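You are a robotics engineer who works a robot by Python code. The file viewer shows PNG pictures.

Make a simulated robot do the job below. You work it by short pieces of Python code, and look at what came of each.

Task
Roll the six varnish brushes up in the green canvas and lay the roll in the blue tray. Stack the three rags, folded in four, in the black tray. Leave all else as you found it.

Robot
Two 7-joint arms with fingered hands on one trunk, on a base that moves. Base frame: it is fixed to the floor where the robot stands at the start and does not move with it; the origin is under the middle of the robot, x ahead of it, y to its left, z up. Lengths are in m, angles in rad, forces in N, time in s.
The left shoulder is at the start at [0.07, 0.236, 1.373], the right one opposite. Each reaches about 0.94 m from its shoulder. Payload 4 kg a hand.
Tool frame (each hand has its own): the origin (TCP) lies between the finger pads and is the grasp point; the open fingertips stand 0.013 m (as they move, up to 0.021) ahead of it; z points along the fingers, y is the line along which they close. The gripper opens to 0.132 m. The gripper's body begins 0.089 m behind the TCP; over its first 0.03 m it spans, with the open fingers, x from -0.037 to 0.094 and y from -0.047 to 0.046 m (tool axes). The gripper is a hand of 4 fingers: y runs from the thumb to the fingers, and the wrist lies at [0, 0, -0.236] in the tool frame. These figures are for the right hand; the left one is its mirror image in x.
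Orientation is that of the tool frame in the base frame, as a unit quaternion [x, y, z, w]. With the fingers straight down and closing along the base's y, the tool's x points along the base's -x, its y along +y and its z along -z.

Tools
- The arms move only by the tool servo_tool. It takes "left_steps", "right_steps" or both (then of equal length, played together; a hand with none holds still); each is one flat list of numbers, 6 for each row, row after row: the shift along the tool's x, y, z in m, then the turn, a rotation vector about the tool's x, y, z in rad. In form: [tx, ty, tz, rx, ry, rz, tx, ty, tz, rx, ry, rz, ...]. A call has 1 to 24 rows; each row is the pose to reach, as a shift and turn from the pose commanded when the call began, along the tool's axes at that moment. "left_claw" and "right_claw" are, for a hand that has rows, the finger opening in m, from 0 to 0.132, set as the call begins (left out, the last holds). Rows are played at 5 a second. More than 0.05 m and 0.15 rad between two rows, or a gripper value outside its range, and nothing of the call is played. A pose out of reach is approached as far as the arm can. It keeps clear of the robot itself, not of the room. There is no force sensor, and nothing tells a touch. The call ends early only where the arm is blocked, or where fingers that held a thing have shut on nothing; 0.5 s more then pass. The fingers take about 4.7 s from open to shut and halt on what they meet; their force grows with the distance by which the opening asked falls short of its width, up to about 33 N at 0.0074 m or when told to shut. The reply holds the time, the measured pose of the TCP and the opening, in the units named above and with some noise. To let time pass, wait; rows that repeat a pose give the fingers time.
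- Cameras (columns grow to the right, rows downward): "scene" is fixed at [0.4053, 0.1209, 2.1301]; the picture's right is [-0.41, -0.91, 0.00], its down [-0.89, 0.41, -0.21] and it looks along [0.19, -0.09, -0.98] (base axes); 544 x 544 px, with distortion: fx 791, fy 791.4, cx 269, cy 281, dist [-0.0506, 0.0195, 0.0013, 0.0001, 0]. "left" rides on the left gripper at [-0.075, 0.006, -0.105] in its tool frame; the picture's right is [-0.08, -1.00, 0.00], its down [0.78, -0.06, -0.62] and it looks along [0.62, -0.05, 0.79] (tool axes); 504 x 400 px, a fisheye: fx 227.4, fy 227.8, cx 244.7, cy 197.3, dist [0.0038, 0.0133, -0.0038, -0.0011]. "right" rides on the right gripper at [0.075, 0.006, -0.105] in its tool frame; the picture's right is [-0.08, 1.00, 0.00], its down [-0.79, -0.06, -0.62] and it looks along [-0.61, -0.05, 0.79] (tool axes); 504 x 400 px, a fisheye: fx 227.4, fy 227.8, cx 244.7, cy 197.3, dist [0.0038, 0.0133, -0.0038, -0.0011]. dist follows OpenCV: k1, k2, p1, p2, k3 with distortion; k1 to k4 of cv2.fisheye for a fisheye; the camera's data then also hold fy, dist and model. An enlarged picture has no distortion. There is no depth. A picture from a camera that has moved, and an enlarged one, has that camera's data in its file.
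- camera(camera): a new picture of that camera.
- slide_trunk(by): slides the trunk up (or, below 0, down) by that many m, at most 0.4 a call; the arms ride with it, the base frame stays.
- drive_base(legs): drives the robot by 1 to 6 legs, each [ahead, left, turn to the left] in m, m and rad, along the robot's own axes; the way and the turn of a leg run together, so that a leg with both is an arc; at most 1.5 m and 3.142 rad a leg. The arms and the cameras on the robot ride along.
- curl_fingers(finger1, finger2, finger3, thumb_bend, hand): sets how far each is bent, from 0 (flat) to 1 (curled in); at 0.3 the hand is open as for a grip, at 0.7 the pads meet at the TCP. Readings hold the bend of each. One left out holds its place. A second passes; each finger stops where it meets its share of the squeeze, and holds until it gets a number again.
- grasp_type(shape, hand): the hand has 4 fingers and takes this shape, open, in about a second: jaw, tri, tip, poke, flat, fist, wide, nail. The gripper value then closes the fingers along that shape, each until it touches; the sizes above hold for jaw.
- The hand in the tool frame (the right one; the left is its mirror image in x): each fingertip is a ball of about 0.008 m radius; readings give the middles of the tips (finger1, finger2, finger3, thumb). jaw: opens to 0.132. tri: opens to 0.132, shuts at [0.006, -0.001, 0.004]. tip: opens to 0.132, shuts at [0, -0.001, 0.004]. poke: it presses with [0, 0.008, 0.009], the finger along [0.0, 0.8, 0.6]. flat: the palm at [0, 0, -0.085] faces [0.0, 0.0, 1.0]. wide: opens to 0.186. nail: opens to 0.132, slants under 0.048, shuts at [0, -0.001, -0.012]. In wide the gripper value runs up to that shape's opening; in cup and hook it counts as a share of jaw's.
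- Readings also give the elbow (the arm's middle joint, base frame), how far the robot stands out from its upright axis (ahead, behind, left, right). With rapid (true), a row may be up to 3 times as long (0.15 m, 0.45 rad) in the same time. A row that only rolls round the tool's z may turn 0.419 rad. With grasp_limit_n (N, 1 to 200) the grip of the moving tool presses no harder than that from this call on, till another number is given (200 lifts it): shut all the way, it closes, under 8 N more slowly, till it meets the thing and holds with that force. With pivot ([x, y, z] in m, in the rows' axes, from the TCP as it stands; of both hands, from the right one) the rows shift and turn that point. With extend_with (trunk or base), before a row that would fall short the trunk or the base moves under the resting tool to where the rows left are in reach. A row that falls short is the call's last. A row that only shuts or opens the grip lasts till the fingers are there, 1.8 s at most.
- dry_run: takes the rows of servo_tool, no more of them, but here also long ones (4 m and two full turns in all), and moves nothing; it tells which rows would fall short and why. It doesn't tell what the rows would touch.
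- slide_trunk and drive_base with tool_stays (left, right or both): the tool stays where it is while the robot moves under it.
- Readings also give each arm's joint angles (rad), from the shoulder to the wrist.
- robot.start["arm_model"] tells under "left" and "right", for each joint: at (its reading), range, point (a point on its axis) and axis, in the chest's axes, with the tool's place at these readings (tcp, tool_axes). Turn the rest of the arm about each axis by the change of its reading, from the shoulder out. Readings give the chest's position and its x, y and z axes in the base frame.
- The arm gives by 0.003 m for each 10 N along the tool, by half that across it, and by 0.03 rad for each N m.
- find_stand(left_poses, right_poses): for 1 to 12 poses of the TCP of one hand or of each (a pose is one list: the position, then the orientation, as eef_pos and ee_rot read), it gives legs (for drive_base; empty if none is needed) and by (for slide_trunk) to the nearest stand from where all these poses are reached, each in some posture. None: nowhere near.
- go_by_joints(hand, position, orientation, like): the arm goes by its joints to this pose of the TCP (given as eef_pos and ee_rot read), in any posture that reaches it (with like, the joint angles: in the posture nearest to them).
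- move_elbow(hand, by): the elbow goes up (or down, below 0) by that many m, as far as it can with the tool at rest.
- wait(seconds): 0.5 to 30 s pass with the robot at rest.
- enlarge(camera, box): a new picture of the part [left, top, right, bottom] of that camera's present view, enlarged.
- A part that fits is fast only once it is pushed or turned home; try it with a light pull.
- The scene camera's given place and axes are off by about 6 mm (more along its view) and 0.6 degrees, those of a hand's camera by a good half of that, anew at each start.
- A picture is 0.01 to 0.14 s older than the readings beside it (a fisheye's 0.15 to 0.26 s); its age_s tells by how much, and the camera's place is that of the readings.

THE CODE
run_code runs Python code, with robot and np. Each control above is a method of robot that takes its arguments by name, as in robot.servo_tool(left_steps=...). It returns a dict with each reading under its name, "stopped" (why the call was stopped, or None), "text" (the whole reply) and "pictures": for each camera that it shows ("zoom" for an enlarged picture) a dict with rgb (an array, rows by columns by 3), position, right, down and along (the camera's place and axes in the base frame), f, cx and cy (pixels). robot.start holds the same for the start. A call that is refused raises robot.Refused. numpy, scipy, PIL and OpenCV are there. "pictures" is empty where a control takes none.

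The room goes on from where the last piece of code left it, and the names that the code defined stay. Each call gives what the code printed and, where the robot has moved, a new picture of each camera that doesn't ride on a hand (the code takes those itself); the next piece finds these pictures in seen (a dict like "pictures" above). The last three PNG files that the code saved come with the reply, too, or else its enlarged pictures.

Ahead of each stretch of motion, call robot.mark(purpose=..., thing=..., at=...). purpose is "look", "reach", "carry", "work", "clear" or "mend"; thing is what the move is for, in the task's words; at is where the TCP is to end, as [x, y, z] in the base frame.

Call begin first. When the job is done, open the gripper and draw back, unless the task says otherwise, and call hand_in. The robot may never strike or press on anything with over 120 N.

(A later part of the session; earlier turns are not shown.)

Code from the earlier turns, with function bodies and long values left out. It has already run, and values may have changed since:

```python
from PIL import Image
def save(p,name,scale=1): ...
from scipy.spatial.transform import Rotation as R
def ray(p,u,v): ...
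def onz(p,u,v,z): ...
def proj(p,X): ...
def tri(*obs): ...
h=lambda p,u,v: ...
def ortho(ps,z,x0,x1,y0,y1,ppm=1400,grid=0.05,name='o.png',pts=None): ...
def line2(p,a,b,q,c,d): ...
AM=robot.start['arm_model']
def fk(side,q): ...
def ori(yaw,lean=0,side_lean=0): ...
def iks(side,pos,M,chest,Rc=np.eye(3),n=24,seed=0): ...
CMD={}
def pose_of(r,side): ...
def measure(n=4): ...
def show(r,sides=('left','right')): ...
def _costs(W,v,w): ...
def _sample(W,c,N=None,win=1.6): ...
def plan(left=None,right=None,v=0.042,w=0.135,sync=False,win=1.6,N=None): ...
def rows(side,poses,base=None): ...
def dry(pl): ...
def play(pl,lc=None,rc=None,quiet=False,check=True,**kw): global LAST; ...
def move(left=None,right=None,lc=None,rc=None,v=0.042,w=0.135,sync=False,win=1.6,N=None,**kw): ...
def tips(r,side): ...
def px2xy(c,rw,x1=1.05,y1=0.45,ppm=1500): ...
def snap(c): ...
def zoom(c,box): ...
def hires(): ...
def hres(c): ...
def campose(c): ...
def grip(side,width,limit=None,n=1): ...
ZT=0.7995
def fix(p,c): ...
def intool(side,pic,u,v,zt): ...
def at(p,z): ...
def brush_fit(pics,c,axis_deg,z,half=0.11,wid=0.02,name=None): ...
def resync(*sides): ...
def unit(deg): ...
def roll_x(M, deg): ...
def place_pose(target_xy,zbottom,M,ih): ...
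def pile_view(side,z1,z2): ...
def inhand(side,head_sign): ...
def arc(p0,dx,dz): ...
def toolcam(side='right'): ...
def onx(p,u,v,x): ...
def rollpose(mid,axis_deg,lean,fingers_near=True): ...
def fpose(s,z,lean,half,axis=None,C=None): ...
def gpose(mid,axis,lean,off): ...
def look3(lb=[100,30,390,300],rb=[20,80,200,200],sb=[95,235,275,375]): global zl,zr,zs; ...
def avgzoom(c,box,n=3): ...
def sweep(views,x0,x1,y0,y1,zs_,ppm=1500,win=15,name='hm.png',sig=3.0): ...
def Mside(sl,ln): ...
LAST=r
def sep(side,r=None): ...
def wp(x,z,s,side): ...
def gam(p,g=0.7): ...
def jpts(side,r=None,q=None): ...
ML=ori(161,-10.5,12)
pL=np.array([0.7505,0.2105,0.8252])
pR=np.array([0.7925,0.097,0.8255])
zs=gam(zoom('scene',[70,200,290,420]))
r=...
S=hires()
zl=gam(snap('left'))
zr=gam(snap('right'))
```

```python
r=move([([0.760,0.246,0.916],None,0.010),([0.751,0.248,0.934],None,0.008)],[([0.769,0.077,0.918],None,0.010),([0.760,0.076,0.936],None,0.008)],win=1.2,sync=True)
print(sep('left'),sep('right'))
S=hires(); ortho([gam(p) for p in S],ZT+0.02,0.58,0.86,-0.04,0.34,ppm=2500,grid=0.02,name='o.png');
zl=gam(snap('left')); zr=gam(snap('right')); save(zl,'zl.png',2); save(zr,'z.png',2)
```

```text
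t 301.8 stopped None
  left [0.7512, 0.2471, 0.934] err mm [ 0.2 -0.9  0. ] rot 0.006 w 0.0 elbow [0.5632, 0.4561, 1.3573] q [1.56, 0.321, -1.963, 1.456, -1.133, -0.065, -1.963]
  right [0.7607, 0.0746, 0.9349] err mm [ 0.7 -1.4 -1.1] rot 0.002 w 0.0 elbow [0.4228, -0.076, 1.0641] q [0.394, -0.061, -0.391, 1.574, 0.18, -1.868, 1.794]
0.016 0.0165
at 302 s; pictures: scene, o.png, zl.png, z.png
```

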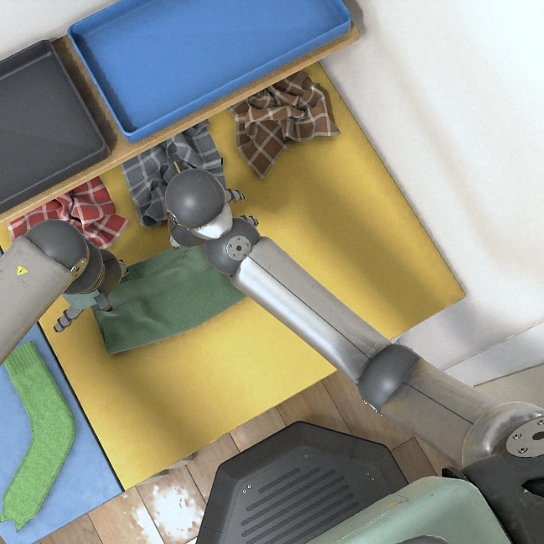

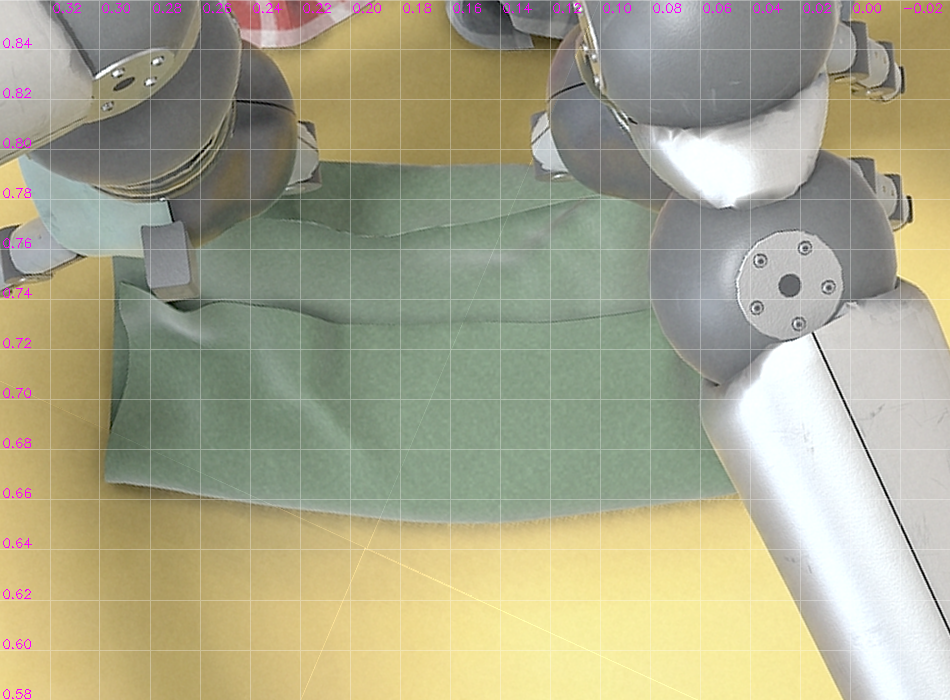

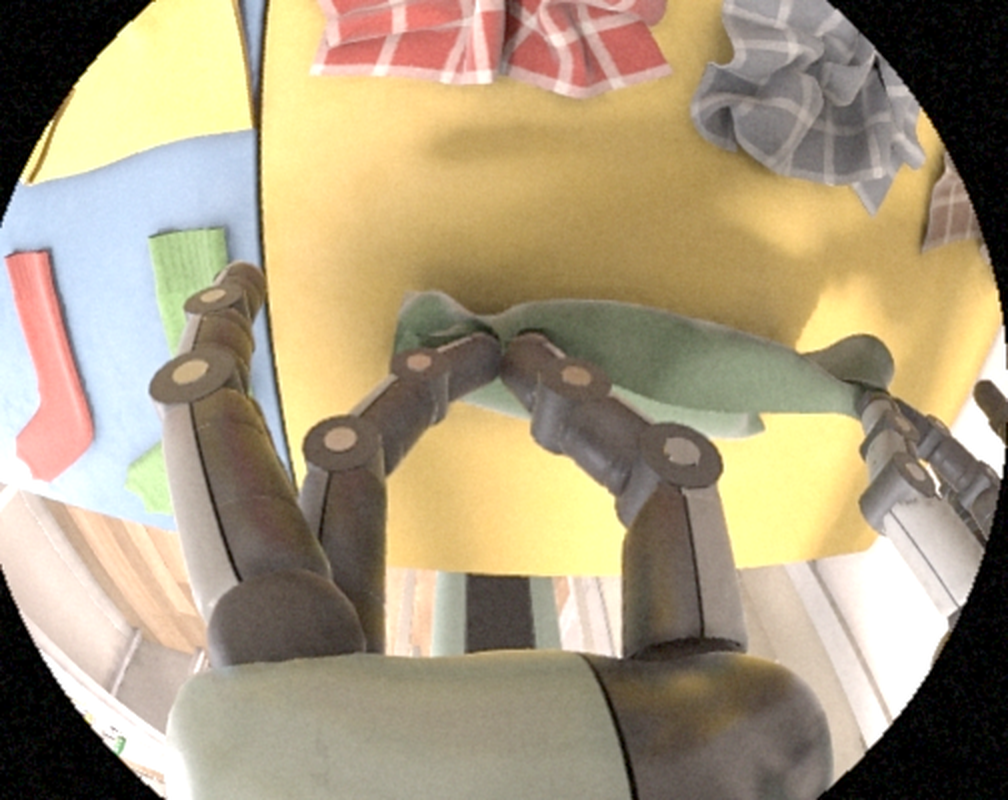

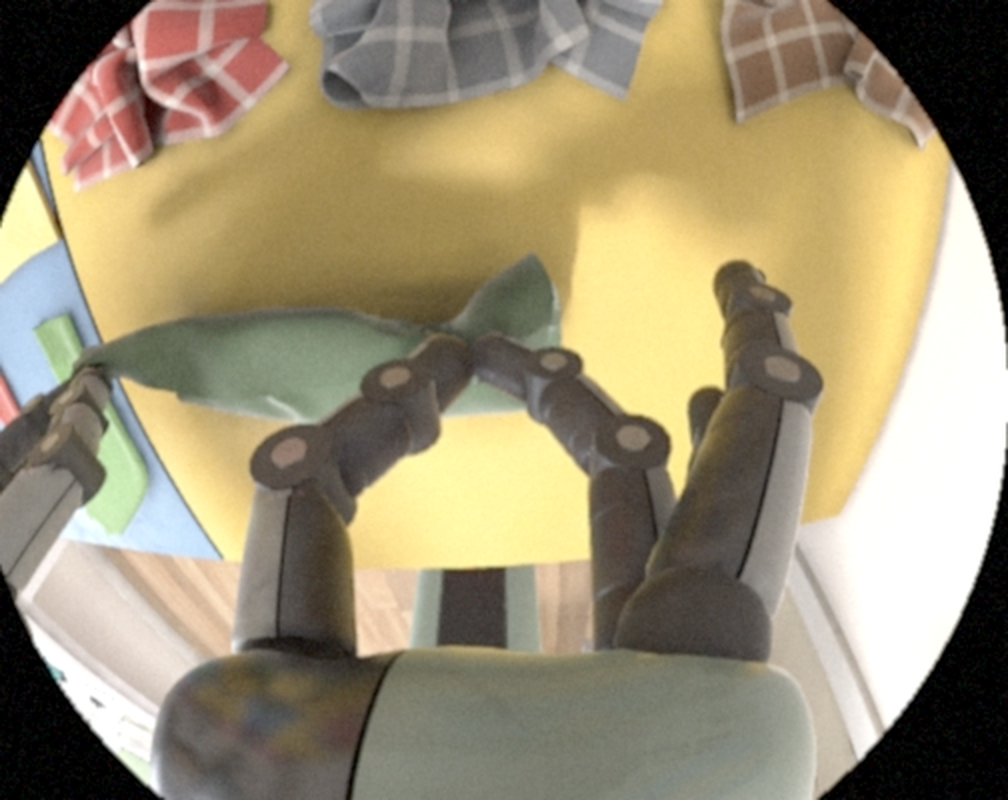

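```python
r=move([([0.738,0.249,0.946],None,0.008),([0.727,0.249,0.956],None,0.008)],[([0.746,0.076,0.948],None,0.008),([0.734,0.076,0.958],None,0.008)],win=1.2,sync=True)
print(sep('left'),sep('right'))
S=hires(); ortho([gam(p) for p in S],ZT+0.02,0.58,0.86,-0.04,0.34,ppm=2500,grid=0.02,name='o.png');
zl=gam(snap('left')); zr=gam(snap('right')); save(zl,'zl.png',2); save(zr,'z.png',2)
```

```text
t 303.8 stopped None
  left [0.7266, 0.2489, 0.9559] err mm [-0.4 -0.1 -0.1] rot 0.006 w 0.0 elbow [0.5572, 0.474, 1.3689] q [1.597, 0.375, -1.939, 1.595, -1.176, -0.086, -1.887]
  right [0.7347, 0.0751, 0.9567] err mm [ 0.7 -0.9 -1.3] rot 0.002 w 0.0 elbow [0.413, -0.0842, 1.0581] q [0.36, -0.037, -0.428, 1.702, 0.19, -1.953, 1.822]
0.016 0.0165
at 304 s; pictures: scene, o.png, zl.png, z.png
```

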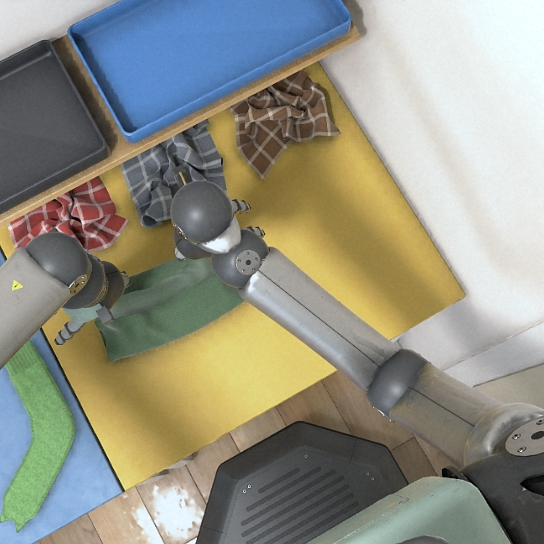

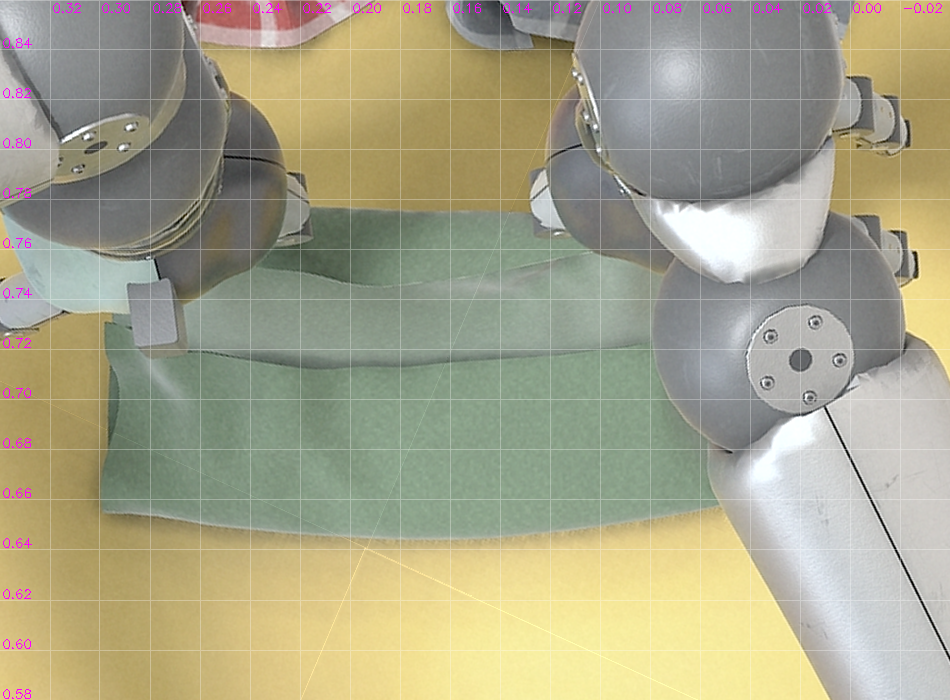

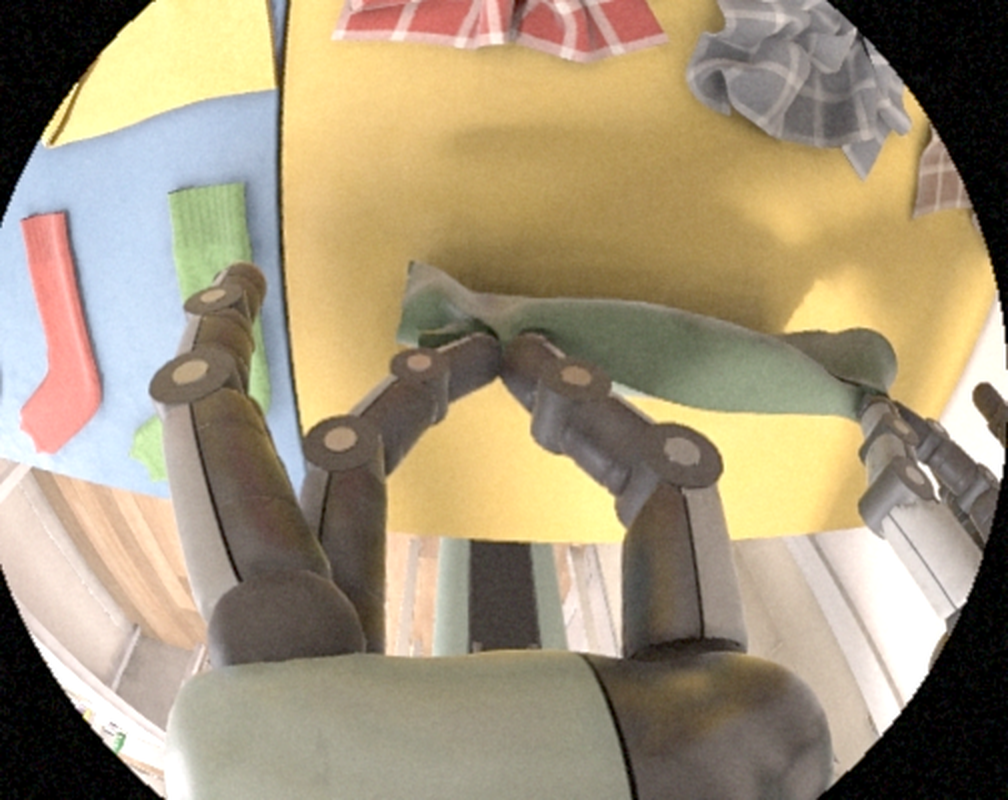

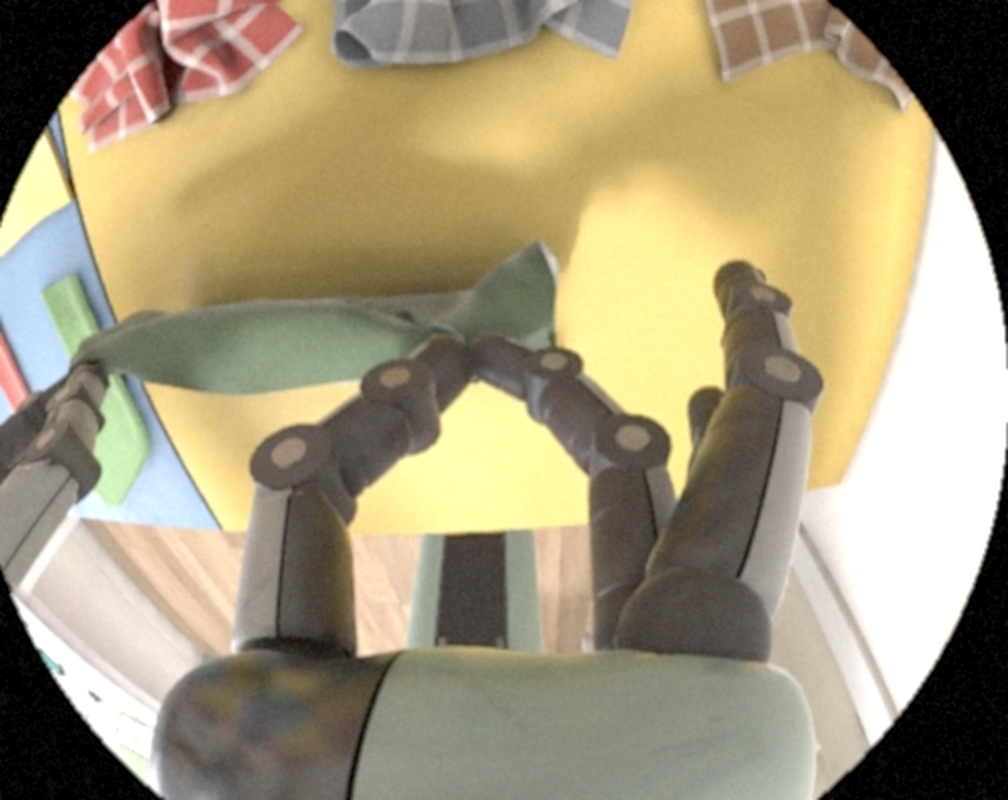

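```python
robot.mark(purpose='work',thing='green canvas: wrap the far flap over the roll',at=[0.604,0.249,0.822])
path=[(0.694,0.952),(0.657,0.939),(0.627,0.914),(0.608,0.880),(0.601,0.845),(0.604,0.822)]
L=[([x-0.001,0.249,z],ori(94,5)) for x,z in path]; Rr=[([x+0.006,0.076,z],ori(-86,5)) for x,z in path]
r=move(L,Rr,v=0.02,win=1.4,sync=True)
print(sep('left'),sep('right'))
S=hires(); ortho([gam(p) for p in S],ZT+0.02,0.52,0.80,-0.04,0.34,ppm=2500,grid=0.02,name='o.png');
zl=gam(zoom('left',[150,0,480,240])); zr=gam(zoom('right',[10,0,340,240])); save(zl,'zl.png',2); save(zr,'z.png',2)
```

```text
t 306.8 stopped None
  left [0.6022, 0.2483, 0.8223] err mm [-0.8 -0.7  0.3] rot 0.005 w 0.0 elbow [0.54, 0.4852, 1.2839] q [1.349, 0.408, -2.08, 1.768, -0.995, -0.401, -1.826]
  right [0.6107, 0.0759, 0.8214] err mm [ 0.7 -0.1 -0.6] rot 0.003 w 0.0 elbow [0.294, -0.13, 1.0241] q [0.003, 0.084, -0.578, 1.794, 0.244, -1.677, 1.915]
0.016 0.0165
at 307 s; pictures: scene, o.png, zl.png, z.png
```

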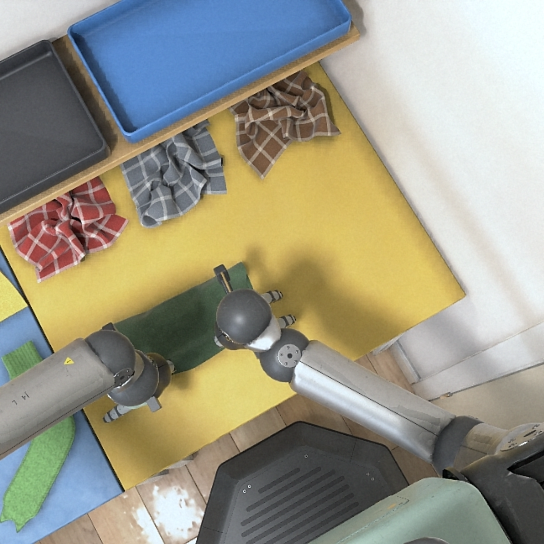

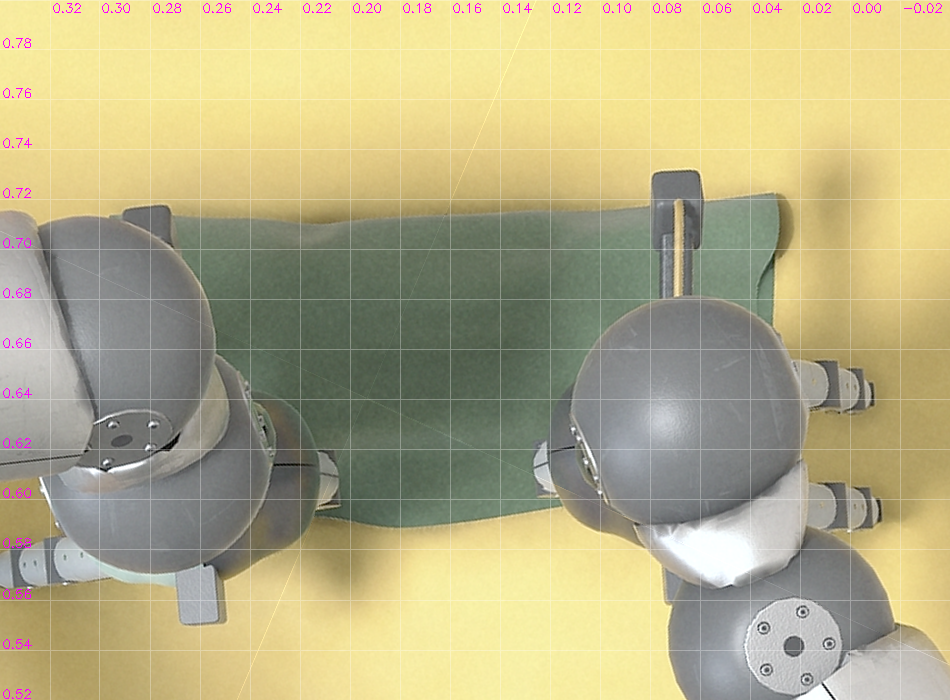

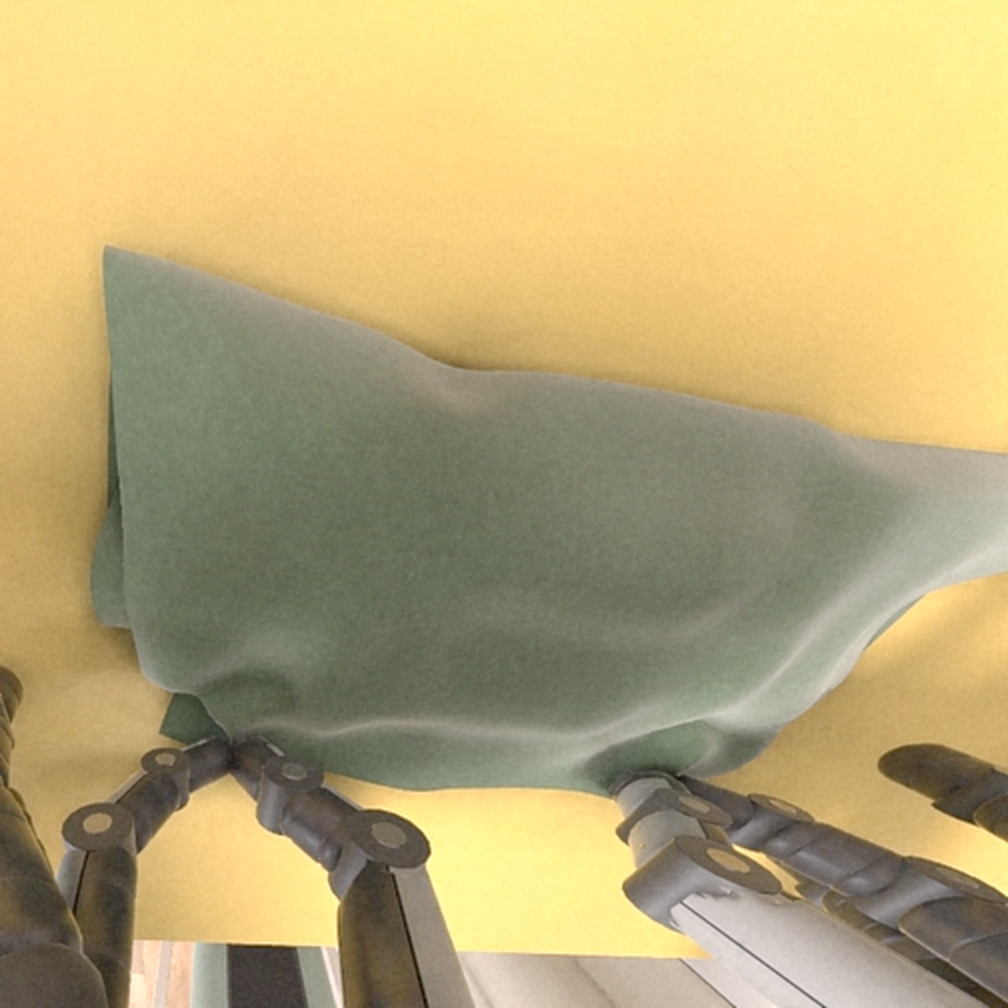

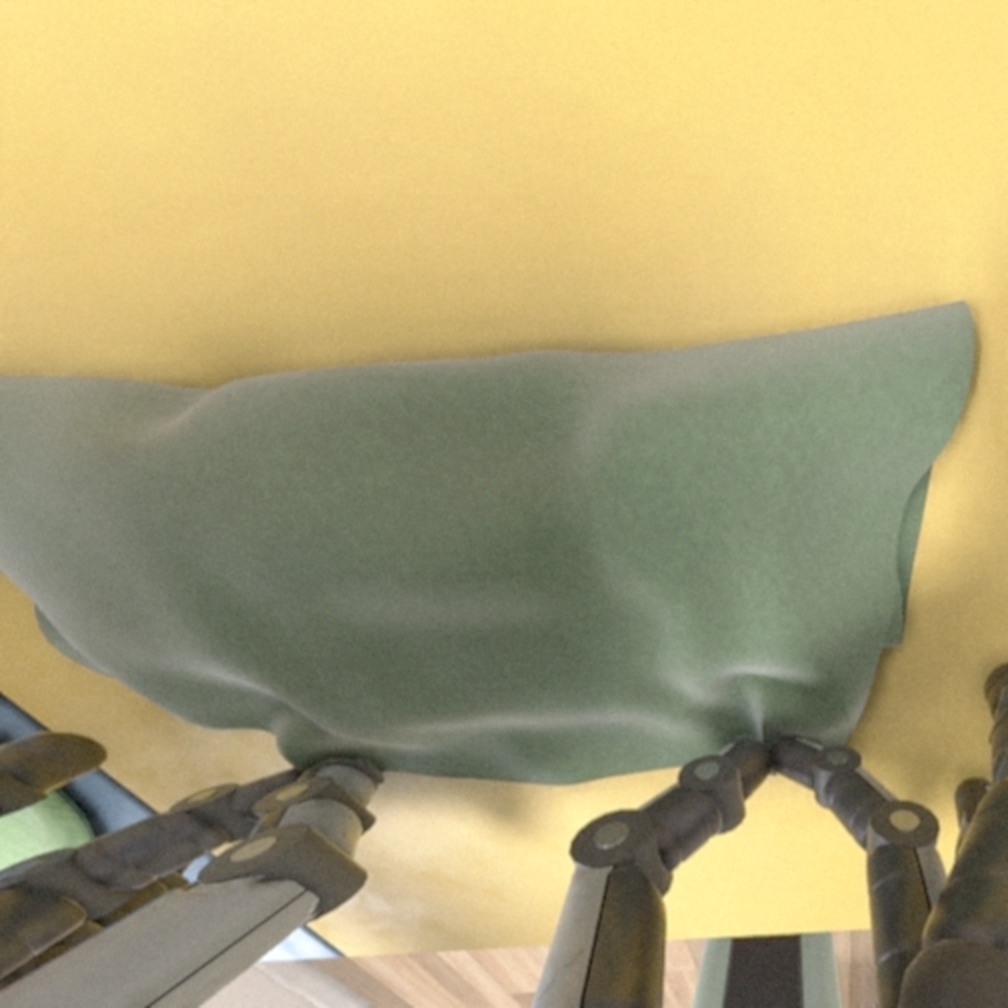

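```python
for s in ('left','right'): print(s,np.round(AM[s]['range'],2).tolist())
ortho(S,1.14,0.82,1.10,-0.30,0.40,ppm=1500,grid=0.02,name='o.png');
```

```text
left [[-1.15, 2.97], [-0.4, 2.57], [-2.57, 2.57], [0.03, 2.51], [-1.47, 1.47], [-2.01, 2.01], [-3.0, 3.0]]
right [[-1.15, 2.97], [-0.4, 2.57], [-2.57, 2.57], [0.03, 2.51], [-1.47, 1.47], [-2.01, 2.01], [-3.0, 3.0]]
at 307 s; pictures: o.png
```

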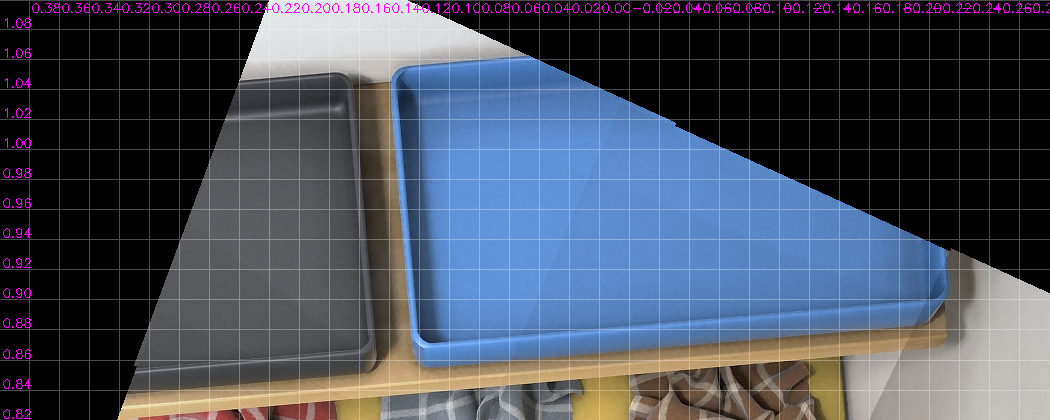

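```python
C0=np.array(LAST['chest position']); RC=np.array(LAST['chest axes']).T
def lst(side,p,M,n=30,C=None,Rc=None):
    o=iks(side,p,M,C0 if C is None else C,RC if Rc is None else Rc,n=n); print(side,np.round(p,3),len(o))
    for q,e in o[::max(1,len(o)//6)]+o[-1:]: print('   ',q.round(2),e.round(3))
lst('left',[0.682,0.282,0.812],ori(4,2))
lst('left',[0.682,0.282,0.812],ori(4,2,20))
lst('left',[1.0,0.073,1.17],ori(4,30,30))
lst('left',[1.0,0.073,1.17],ori(4,38,15))
lst('right',[0.688,0.045,0.812],ori(4,2))
lst('right',[1.02,-0.163,1.17],ori(4,35,0))
```

```text
left [0.682 0.282 0.812] 14
    [ 0.16 -0.03 -0.22  1.53 -0.04 -1.66  0.26] [0.319 0.338 1.034]
    [ 0.3  -0.1   0.06  1.35 -1.29 -1.69  1.25] [0.364 0.325 1.05 ]
    [ 0.35 -0.04 -0.53  1.3   1.46 -1.7  -0.94] [0.377 0.332 1.055]
    [ 0.75  0.39 -1.    1.29 -1.46 -0.78  2.19] [0.462 0.474 1.141]
    [ 0.76  0.39 -1.02  1.3  -1.45 -0.77  2.2 ] [0.463 0.475 1.143]
    [ 0.77  0.39 -1.03  1.3  -1.45 -0.76  2.2 ] [0.464 0.476 1.145]
    [ 0.89  0.44 -1.26  1.33 -1.36 -0.61  2.29] [0.482 0.489 1.173]
    [ 1.11  0.45 -1.63  1.38 -1.19 -0.38  2.43] [0.512 0.494 1.223]
left [0.682 0.282 0.812] 14
    [ 0.17 -0.31  0.24  1.53  0.14 -1.66 -0.33] [0.324 0.258 1.048]
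    [ 0.33 -0.23  0.02  1.31  1.41 -1.7  -1.36] [0.375 0.282 1.061]
    [ 0.34 -0.23  0.02  1.29  1.46 -1.7  -1.41] [0.379 0.283 1.063]
    [ 0.36 -0.29  0.64  1.3  -1.45 -1.7   0.94] [0.38  0.277 1.065]
    [ 0.56  0.5  -0.71  1.34 -1.31 -0.54  1.87] [0.408 0.511 1.117]
    [ 0.84  0.64 -1.26  1.41 -1.06 -0.25  2.09] [0.445 0.55  1.182]
    [ 0.93  0.66 -1.41  1.43 -0.99 -0.18  2.15] [0.455 0.554 1.2  ]
    [ 0.99  0.66 -1.51  1.44 -0.94 -0.15  2.19] [0.462 0.556 1.212]
left [1.    0.073 1.17 ] 14
    [ 1.1  -0.34  0.02  0.8  -0.43 -1.24  0.83] [0.545 0.257 1.252]
    [ 1.38 -0.14 -0.6   0.5  -0.97 -0.68  1.69] [0.575 0.31  1.332]
    [ 1.46 -0.12 -0.86  0.46 -1.   -0.45  1.87] [0.577 0.311 1.354]
    [ 1.51 -0.11 -1.07  0.46 -1.   -0.29  2.02] [0.578 0.31  1.366]
    [ 1.57 -0.09 -1.31  0.5  -0.97 -0.11  2.19] [0.578 0.313 1.378]
    [ 1.91 -0.14 -2.52  0.84 -0.21  0.44 -2.99] [0.566 0.308 1.462]
    [ 1.92 -0.14 -2.54  0.84 -0.19  0.44 -2.97] [0.565 0.307 1.463]
    [ 1.92 -0.15 -2.56  0.84 -0.17  0.44 -2.95] [0.565 0.306 1.464]
left [1.    0.073 1.17 ] 12
    [ 1.09 -0.29 -0.35  0.87 -0.25 -1.26  0.84] [0.544 0.262 1.245]
    [ 1.12 -0.26 -0.39  0.84 -0.39 -1.23  1.  ] [0.55  0.271 1.253]
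    [ 1.19 -0.22 -0.47  0.78 -0.61 -1.16  1.25] [0.559 0.284 1.272]
    [ 1.33 -0.17 -0.71  0.66 -0.86 -0.94  1.64] [0.571 0.297 1.315]
    [ 1.39 -0.16 -0.84  0.62 -0.92 -0.84  1.77] [0.574 0.297 1.332]
    [ 1.45 -0.15 -0.99  0.59 -0.96 -0.71  1.9 ] [0.575 0.296 1.349]
    [ 1.57 -0.16 -1.31  0.56 -0.99 -0.43  2.15] [0.575 0.291 1.378]
right [0.688 0.045 0.812] 12
    [ 0.15 -0.04 -0.3   1.54 -0.04 -1.67  0.35] [ 0.346 -0.091  1.033]
    [ 0.26 -0.12 -0.02  1.38 -1.21 -1.69  1.26] [ 0.382 -0.068  1.047]
    [ 0.34 -0.05 -0.62  1.31  1.44 -1.71 -0.83] [ 0.402 -0.076  1.053]
    [ 0.32 -0.14  0.02  1.3  -1.47 -1.71  1.49] [ 0.399 -0.063  1.054]
    [ 0.79  0.34 -1.09  1.31 -1.45 -0.76  2.3 ] [ 0.521 -0.193  1.145]
    [ 0.94  0.38 -1.36  1.34 -1.34 -0.58  2.4 ] [ 0.546 -0.202  1.18 ]
    [ 1.12  0.39 -1.67  1.39 -1.2  -0.39  2.52] [ 0.571 -0.2    1.222]
right [ 1.02  -0.163  1.17 ] 18
    [ 0.96  0.07  0.19  1.18 -0.05 -1.54 -0.15] [ 0.568 -0.129  1.198]
    [ 1.1   0.28  0.05  0.95 -1.13 -1.32  0.94] [ 0.584 -0.195  1.248]
    [ 1.15  0.34 -0.09  0.9  -1.22 -1.21  1.1 ] [ 0.585 -0.211  1.264]
    [ 1.29  0.49 -0.56  0.87 -1.28 -0.83  1.41] [ 0.585 -0.246  1.309]
    [ 1.38  0.55 -0.84  0.88 -1.26 -0.63  1.55] [ 0.584 -0.26   1.334]
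    [ 1.6   0.62 -1.39  0.94 -1.14 -0.27  1.8 ] [ 0.579 -0.273  1.384]
    [ 1.88  0.58 -2.07  1.05 -0.87  0.08  2.14] [ 0.573 -0.266  1.451]
at 307 s; pictures: none, as the robot has not moved
```

```python
robot.mark(purpose='reach',thing='the roll: its two ends',at=[0.686,0.030,0.875])
L=[([0.602,0.249,0.820],None,None,3.0),([0.600,0.252,0.850],None,0.014),([0.612,0.290,0.905],None,0.03),([0.625,0.310,0.925],ori(110,4),0.03)]
Rr=[([0.609,0.076,0.820],None,None,3.0),([0.607,0.073,0.850],None,0.014),([0.635,0.050,0.885],ori(-52,4),0.03),([0.686,0.025,0.878],ori(4,2),0.03)]
r=move(L,Rr,lc=0.080,rc=0.080)
```

```text
t 311.7 stopped None
  left [0.6243, 0.3099, 0.9253] err mm [-0.7 -0.1  0.3] rot 0.007 w 0.0806 elbow [0.5151, 0.552, 1.353] q [1.55, 0.628, -1.99, 1.95, -1.152, -0.243, -1.574]
  right [0.6869, 0.0244, 0.8779] err mm [ 0.9 -0.6 -0.1] rot 0.002 w 0.0798 elbow [0.3409, -0.074, 1.0339] q [0.138, -0.103, -0.147, 1.733, -0.312, -1.859, 0.459]
at 312 s; pictures: scene
```

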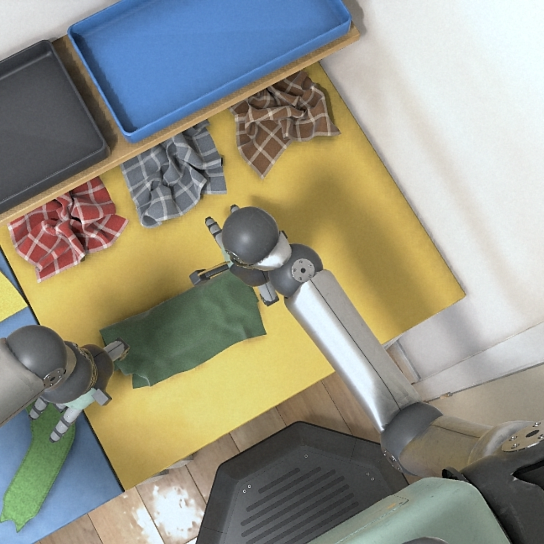

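```python
from scipy.optimize import least_squares
def ik_near(side,p,M,q0,r=None):
    r=r or LAST; C=np.array(r['chest position']); A=np.array(r['chest axes']).T
    lo,hi=np.array(AM[side]['range']).T; pc=A.T@(np.array(p)-C); Mc=A.T@M; q0=np.array(q0)
    def f(q):
        t,Q,_=fk(side,q); return np.r_[t-pc,0.3*R.from_matrix(Q@Mc.T).as_rotvec(),0.002*(q-q0)]
    s=least_squares(f,np.clip(q0,lo+1e-3,hi-1e-3),bounds=(lo,hi)); return s.x,np.linalg.norm(s.fun[:6])
pT=np.array([0.672,0.305,0.895]); MT=ori(4,4)
qT,e=ik_near('left',pT,MT,[0.18,0.0,-0.3,1.7,0.0,-1.85,0.3]); print(qT.round(2),e)
q0=np.array(LAST['left_joint angles'])
for s in np.linspace(0,1,11):
    q=q0+(qT-q0)*s; P,t=jpts('left',q=q); M=RC@fk('left',q)[1]
    print(round(s,1),t.round(3),'zdir',M[:,2].round(2),'yaw',round(np.degrees(np.arctan2(M[1,1],M[0,1]))),'elbow',P[3].round(2),'wrist',P[5].round(2))
S=hires(); ortho([gam(p) for p in S],ZT+0.012,0.54,0.78,-0.02,0.34,ppm=2700,grid=0.02,name='o.png');
zr=gam(snap('right')); save(zr,'z.png',2); zl=gam(snap('left')); save(zl,'zl.png',2)
```

```text
[ 0.14 -0.02 -0.19  1.79 -0.01 -1.87  0.19] 5.268533687852666e-06
0.0 [0.621 0.31  0.927] zdir [ 0.07  0.01 -1.  ] yaw 110 elbow [0.51 0.55 1.35] wrist [0.6  0.31 1.16]
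0.1 [0.658 0.205 0.939] zdir [ 0.23 -0.19 -0.95] yaw 121 elbow [0.52 0.53 1.31] wrist [0.6  0.25 1.16]
0.2 [0.688 0.115 0.972] zdir [ 0.38 -0.36 -0.85] yaw 137 elbow [0.53 0.51 1.27] wrist [0.6  0.2  1.17]
0.3 [0.719 0.052 1.019] zdir [ 0.51 -0.46 -0.72] yaw 164 elbow [0.52 0.49 1.23] wrist [0.6  0.16 1.19]
0.4 [0.753 0.024 1.067] zdir [ 0.64 -0.48 -0.61] yaw -163 elbow [0.51 0.47 1.19] wrist [0.6  0.14 1.21]
0.5 [0.787 0.032 1.101] zdir [ 0.74 -0.4  -0.54] yaw -135 elbow [0.49 0.45 1.16] wrist [0.61 0.13 1.23]
0.6 [0.814 0.072 1.108] zdir [ 0.79 -0.27 -0.56] yaw -112 elbow [0.46 0.43 1.12] wrist [0.63 0.14 1.24]
0.7 [0.825 0.133 1.084] zdir [ 0.75 -0.12 -0.65] yaw -88 elbow [0.43 0.41 1.09] wrist [0.65 0.16 1.24]
0.8 [0.807 0.2   1.033] zdir [ 0.61  0.   -0.79] yaw -58 elbow [0.4  0.38 1.07] wrist [0.66 0.2  1.22]
0.9 [0.756 0.261 0.964] zdir [ 0.37  0.05 -0.93] yaw -25 elbow [0.36 0.36 1.05] wrist [0.67 0.25 1.18]
1.0 [0.672 0.305 0.895] zdir [ 0.07  0.01 -1.  ] yaw 4 elbow [0.31 0.34 1.03] wrist [0.66 0.3  1.13]
at 312 s; pictures: o.png, z.png, zl.png
```

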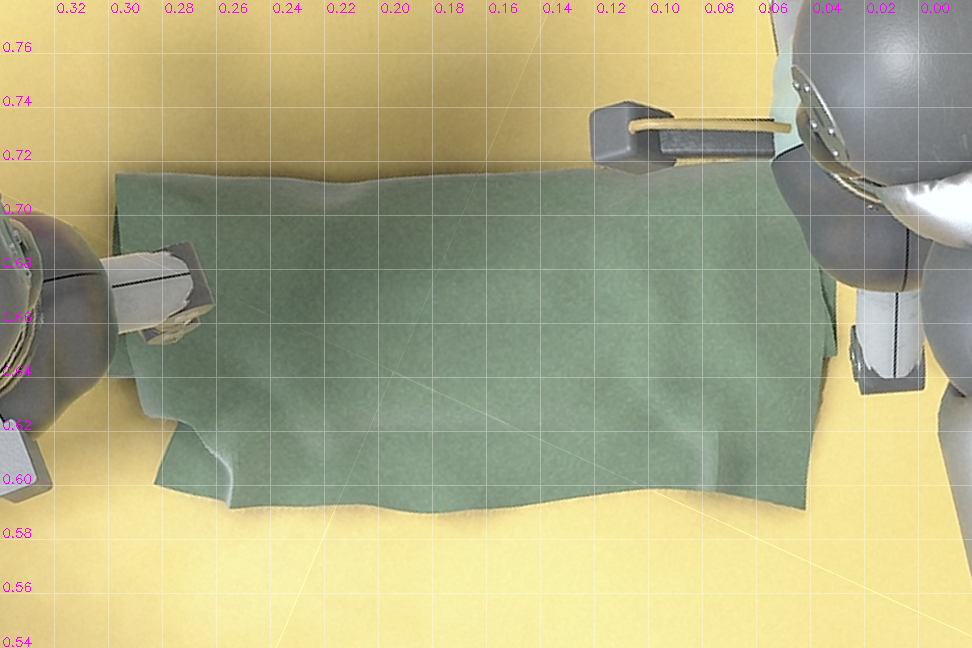

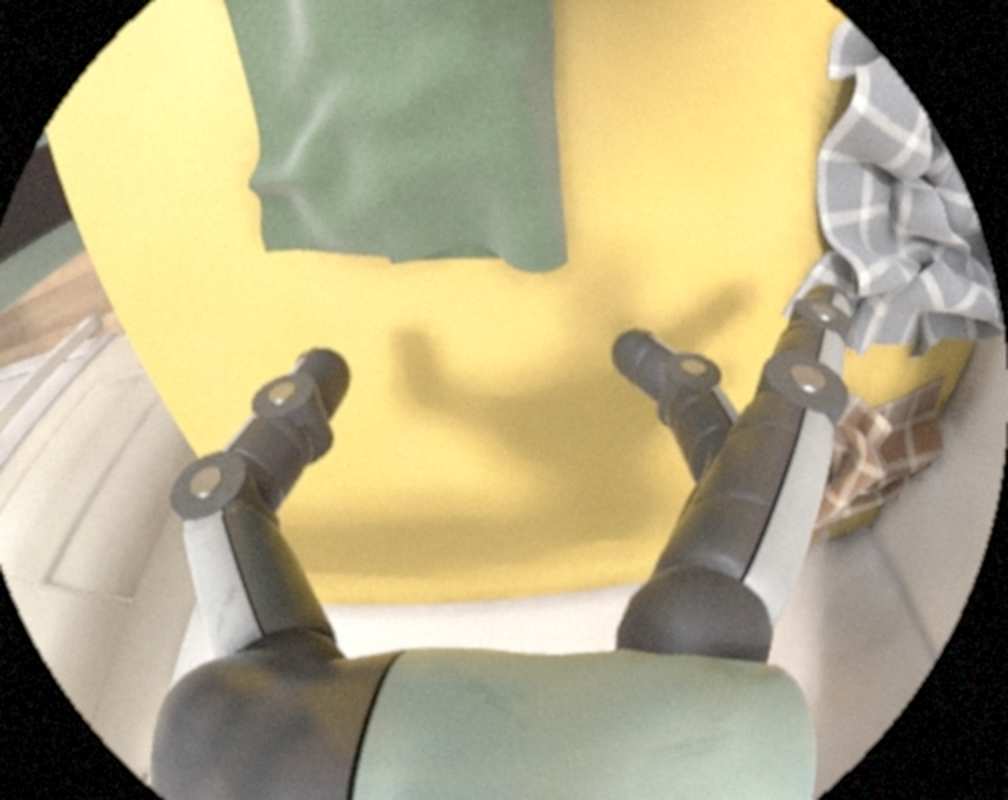

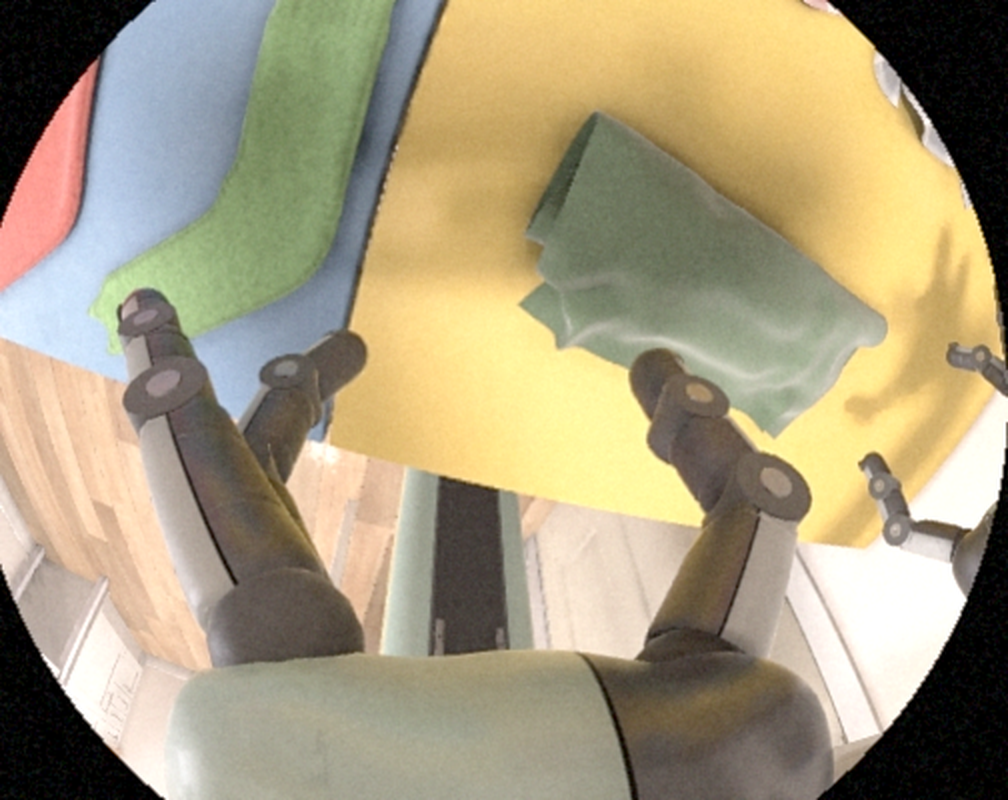

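```python
robot.mark(purpose='reach',thing='the roll: its left end',at=[0.676,0.300,0.875])
L=[([0.640,0.310,0.925],ori(184,3)),([0.660,0.308,0.915],ori(274,2)),([0.676,0.300,0.875],ori(364,2))]
pl=plan(L,None,w=0.33,win=2.2); t=dry(pl); print(len(pl['left']),t)
if 'every row is in reach' in t:
    r=play(pl,check=False,rapid=True)
    zl=gam(snap('left')); save(zl,'zl.png',2)
```

```text
16 left hand would fall short: row 11, 12, 13, 14, 15, 16 (row 11: joint 3, 7 at its end (1 is at the shoulder); short by 0.003 m and 1.536 rad; another posture of the arm reaches the last pose; with extend_with the robot looks for a place from which the rows are in reach)
left fingertips at the last pose, as now bent (base frame): [[0.779, 0.284, 0.891], [0.724, 0.303, 0.872], [0.776, 0.33, 0.891], [0.627, 0.296, 0.869]]
at 312 s; pictures: scene
```

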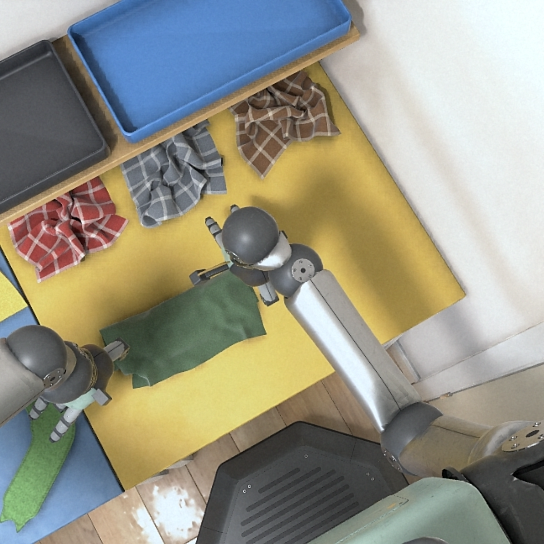

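```python
def rows(side,ps):
    p0,M0=CMD[side]; out=[]; prev=np.zeros(3)
    for p,M in ps:
        rv=R.from_matrix(M0.T@M).as_rotvec(); a=np.linalg.norm(rv)
        if a>1e-6:
            alt=rv*(1-2*np.pi/a)
            if np.linalg.norm(alt-prev)<np.linalg.norm(rv-prev): rv=alt
        prev=rv; out+=[*(M0.T@(p-p0)),*rv]
    return [round(float(x),5) for x in out]
print(np.array(rows('left',pl['left'])).reshape(-1,6).round(3))
t=dry(pl); print(t)
```

```text
[[-0.001 -0.     0.    -0.001  0.001 -0.077]
 [-0.003 -0.001  0.    -0.003  0.003 -0.289]
 [-0.007 -0.002  0.    -0.007  0.005 -0.604]
 [-0.01  -0.004  0.001 -0.011  0.008 -0.927]
 [-0.014 -0.005  0.002 -0.015  0.01  -1.249]
 [-0.017 -0.007  0.003 -0.021  0.009 -1.572]
 [-0.021 -0.008  0.005 -0.028  0.006 -1.894]
 [-0.024 -0.01   0.008 -0.035  0.002 -2.216]
 [-0.028 -0.012  0.01  -0.042 -0.002 -2.539]
 [-0.031 -0.014  0.014 -0.049 -0.008 -2.861]
 [-0.033 -0.016  0.021 -0.053 -0.016 -3.183]
 [-0.035 -0.019  0.029 -0.056 -0.028 -3.506]
 [-0.037 -0.021  0.038 -0.058 -0.041 -3.828]
 [-0.039 -0.024  0.046 -0.059 -0.058 -4.144]
 [-0.041 -0.025  0.051 -0.059 -0.072 -4.355]
 [-0.041 -0.026  0.053 -0.059 -0.077 -4.432]]
every row is in reach
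left fingertips at the last pose, as now bent (base frame): [[0.779, 0.284, 0.891], [0.724, 0.303, 0.872], [0.776, 0.33, 0.891], [0.627, 0.296, 0.869]]
at 312 s; pictures: scene
```

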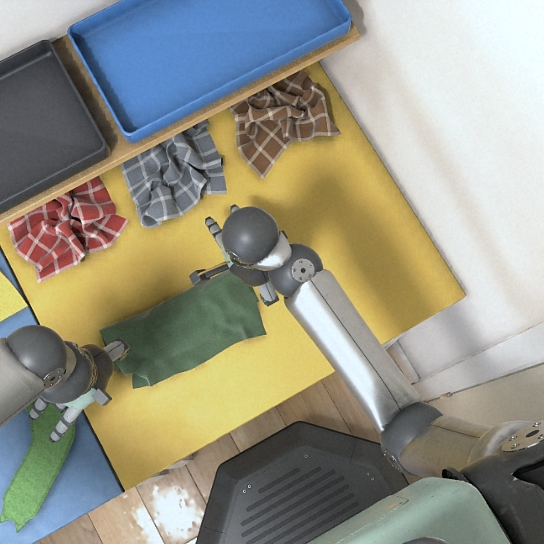

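```python
def rows(side,ps,base=None):
    p0,M0=base or CMD[side]; out=[]; prev=np.zeros(3)
    for p,M in ps:
        rv=R.from_matrix(M0.T@M).as_rotvec(); a=np.linalg.norm(rv)
        if a>1e-6:
            alt=rv*(1-2*np.pi/a)
            if np.linalg.norm(alt-prev)<np.linalg.norm(rv-prev): rv=alt
        prev=rv; out+=[*(M0.T@(p-p0)),*rv]
    return [round(float(x),5) for x in out]
r=play(pl,check=False,rapid=True)
S=hires()
pl_=gam(snap('left')); pr_=gam(snap('right'))
zl=gam(avgzoom('left',[150,20,350,220])); save(zl,'zl.png',2)
ortho([gam(p) for p in S],ZT+0.012,0.54,0.78,-0.02,0.34,ppm=2700,grid=0.02,name='o.png');
a=ortho([pl_],0.808,0.57,0.75,0.16,0.34,ppm=4000,grid=0.01,name='a.png'); b=ortho([pr_],0.807,0.57,0.75,-0.01,0.17,ppm=4000,grid=0.01,name='b.png')
Image.fromarray(np.hstack([np.array(Image.open('a.png')),np.array(Image.open('b.png'))])).save('o2.png')
```

```text
t 315.1 stopped None
  left [0.6749, 0.2994, 0.8748] err mm [-1.1 -0.6 -0.2] rot 0.003 w 0.0806 elbow [0.5151, 0.5249, 1.2712] q [1.255, 0.546, -1.686, 1.592, -1.274, -0.305, 2.587]
at 315 s; pictures: scene, a.png, b.png, o2.png
```

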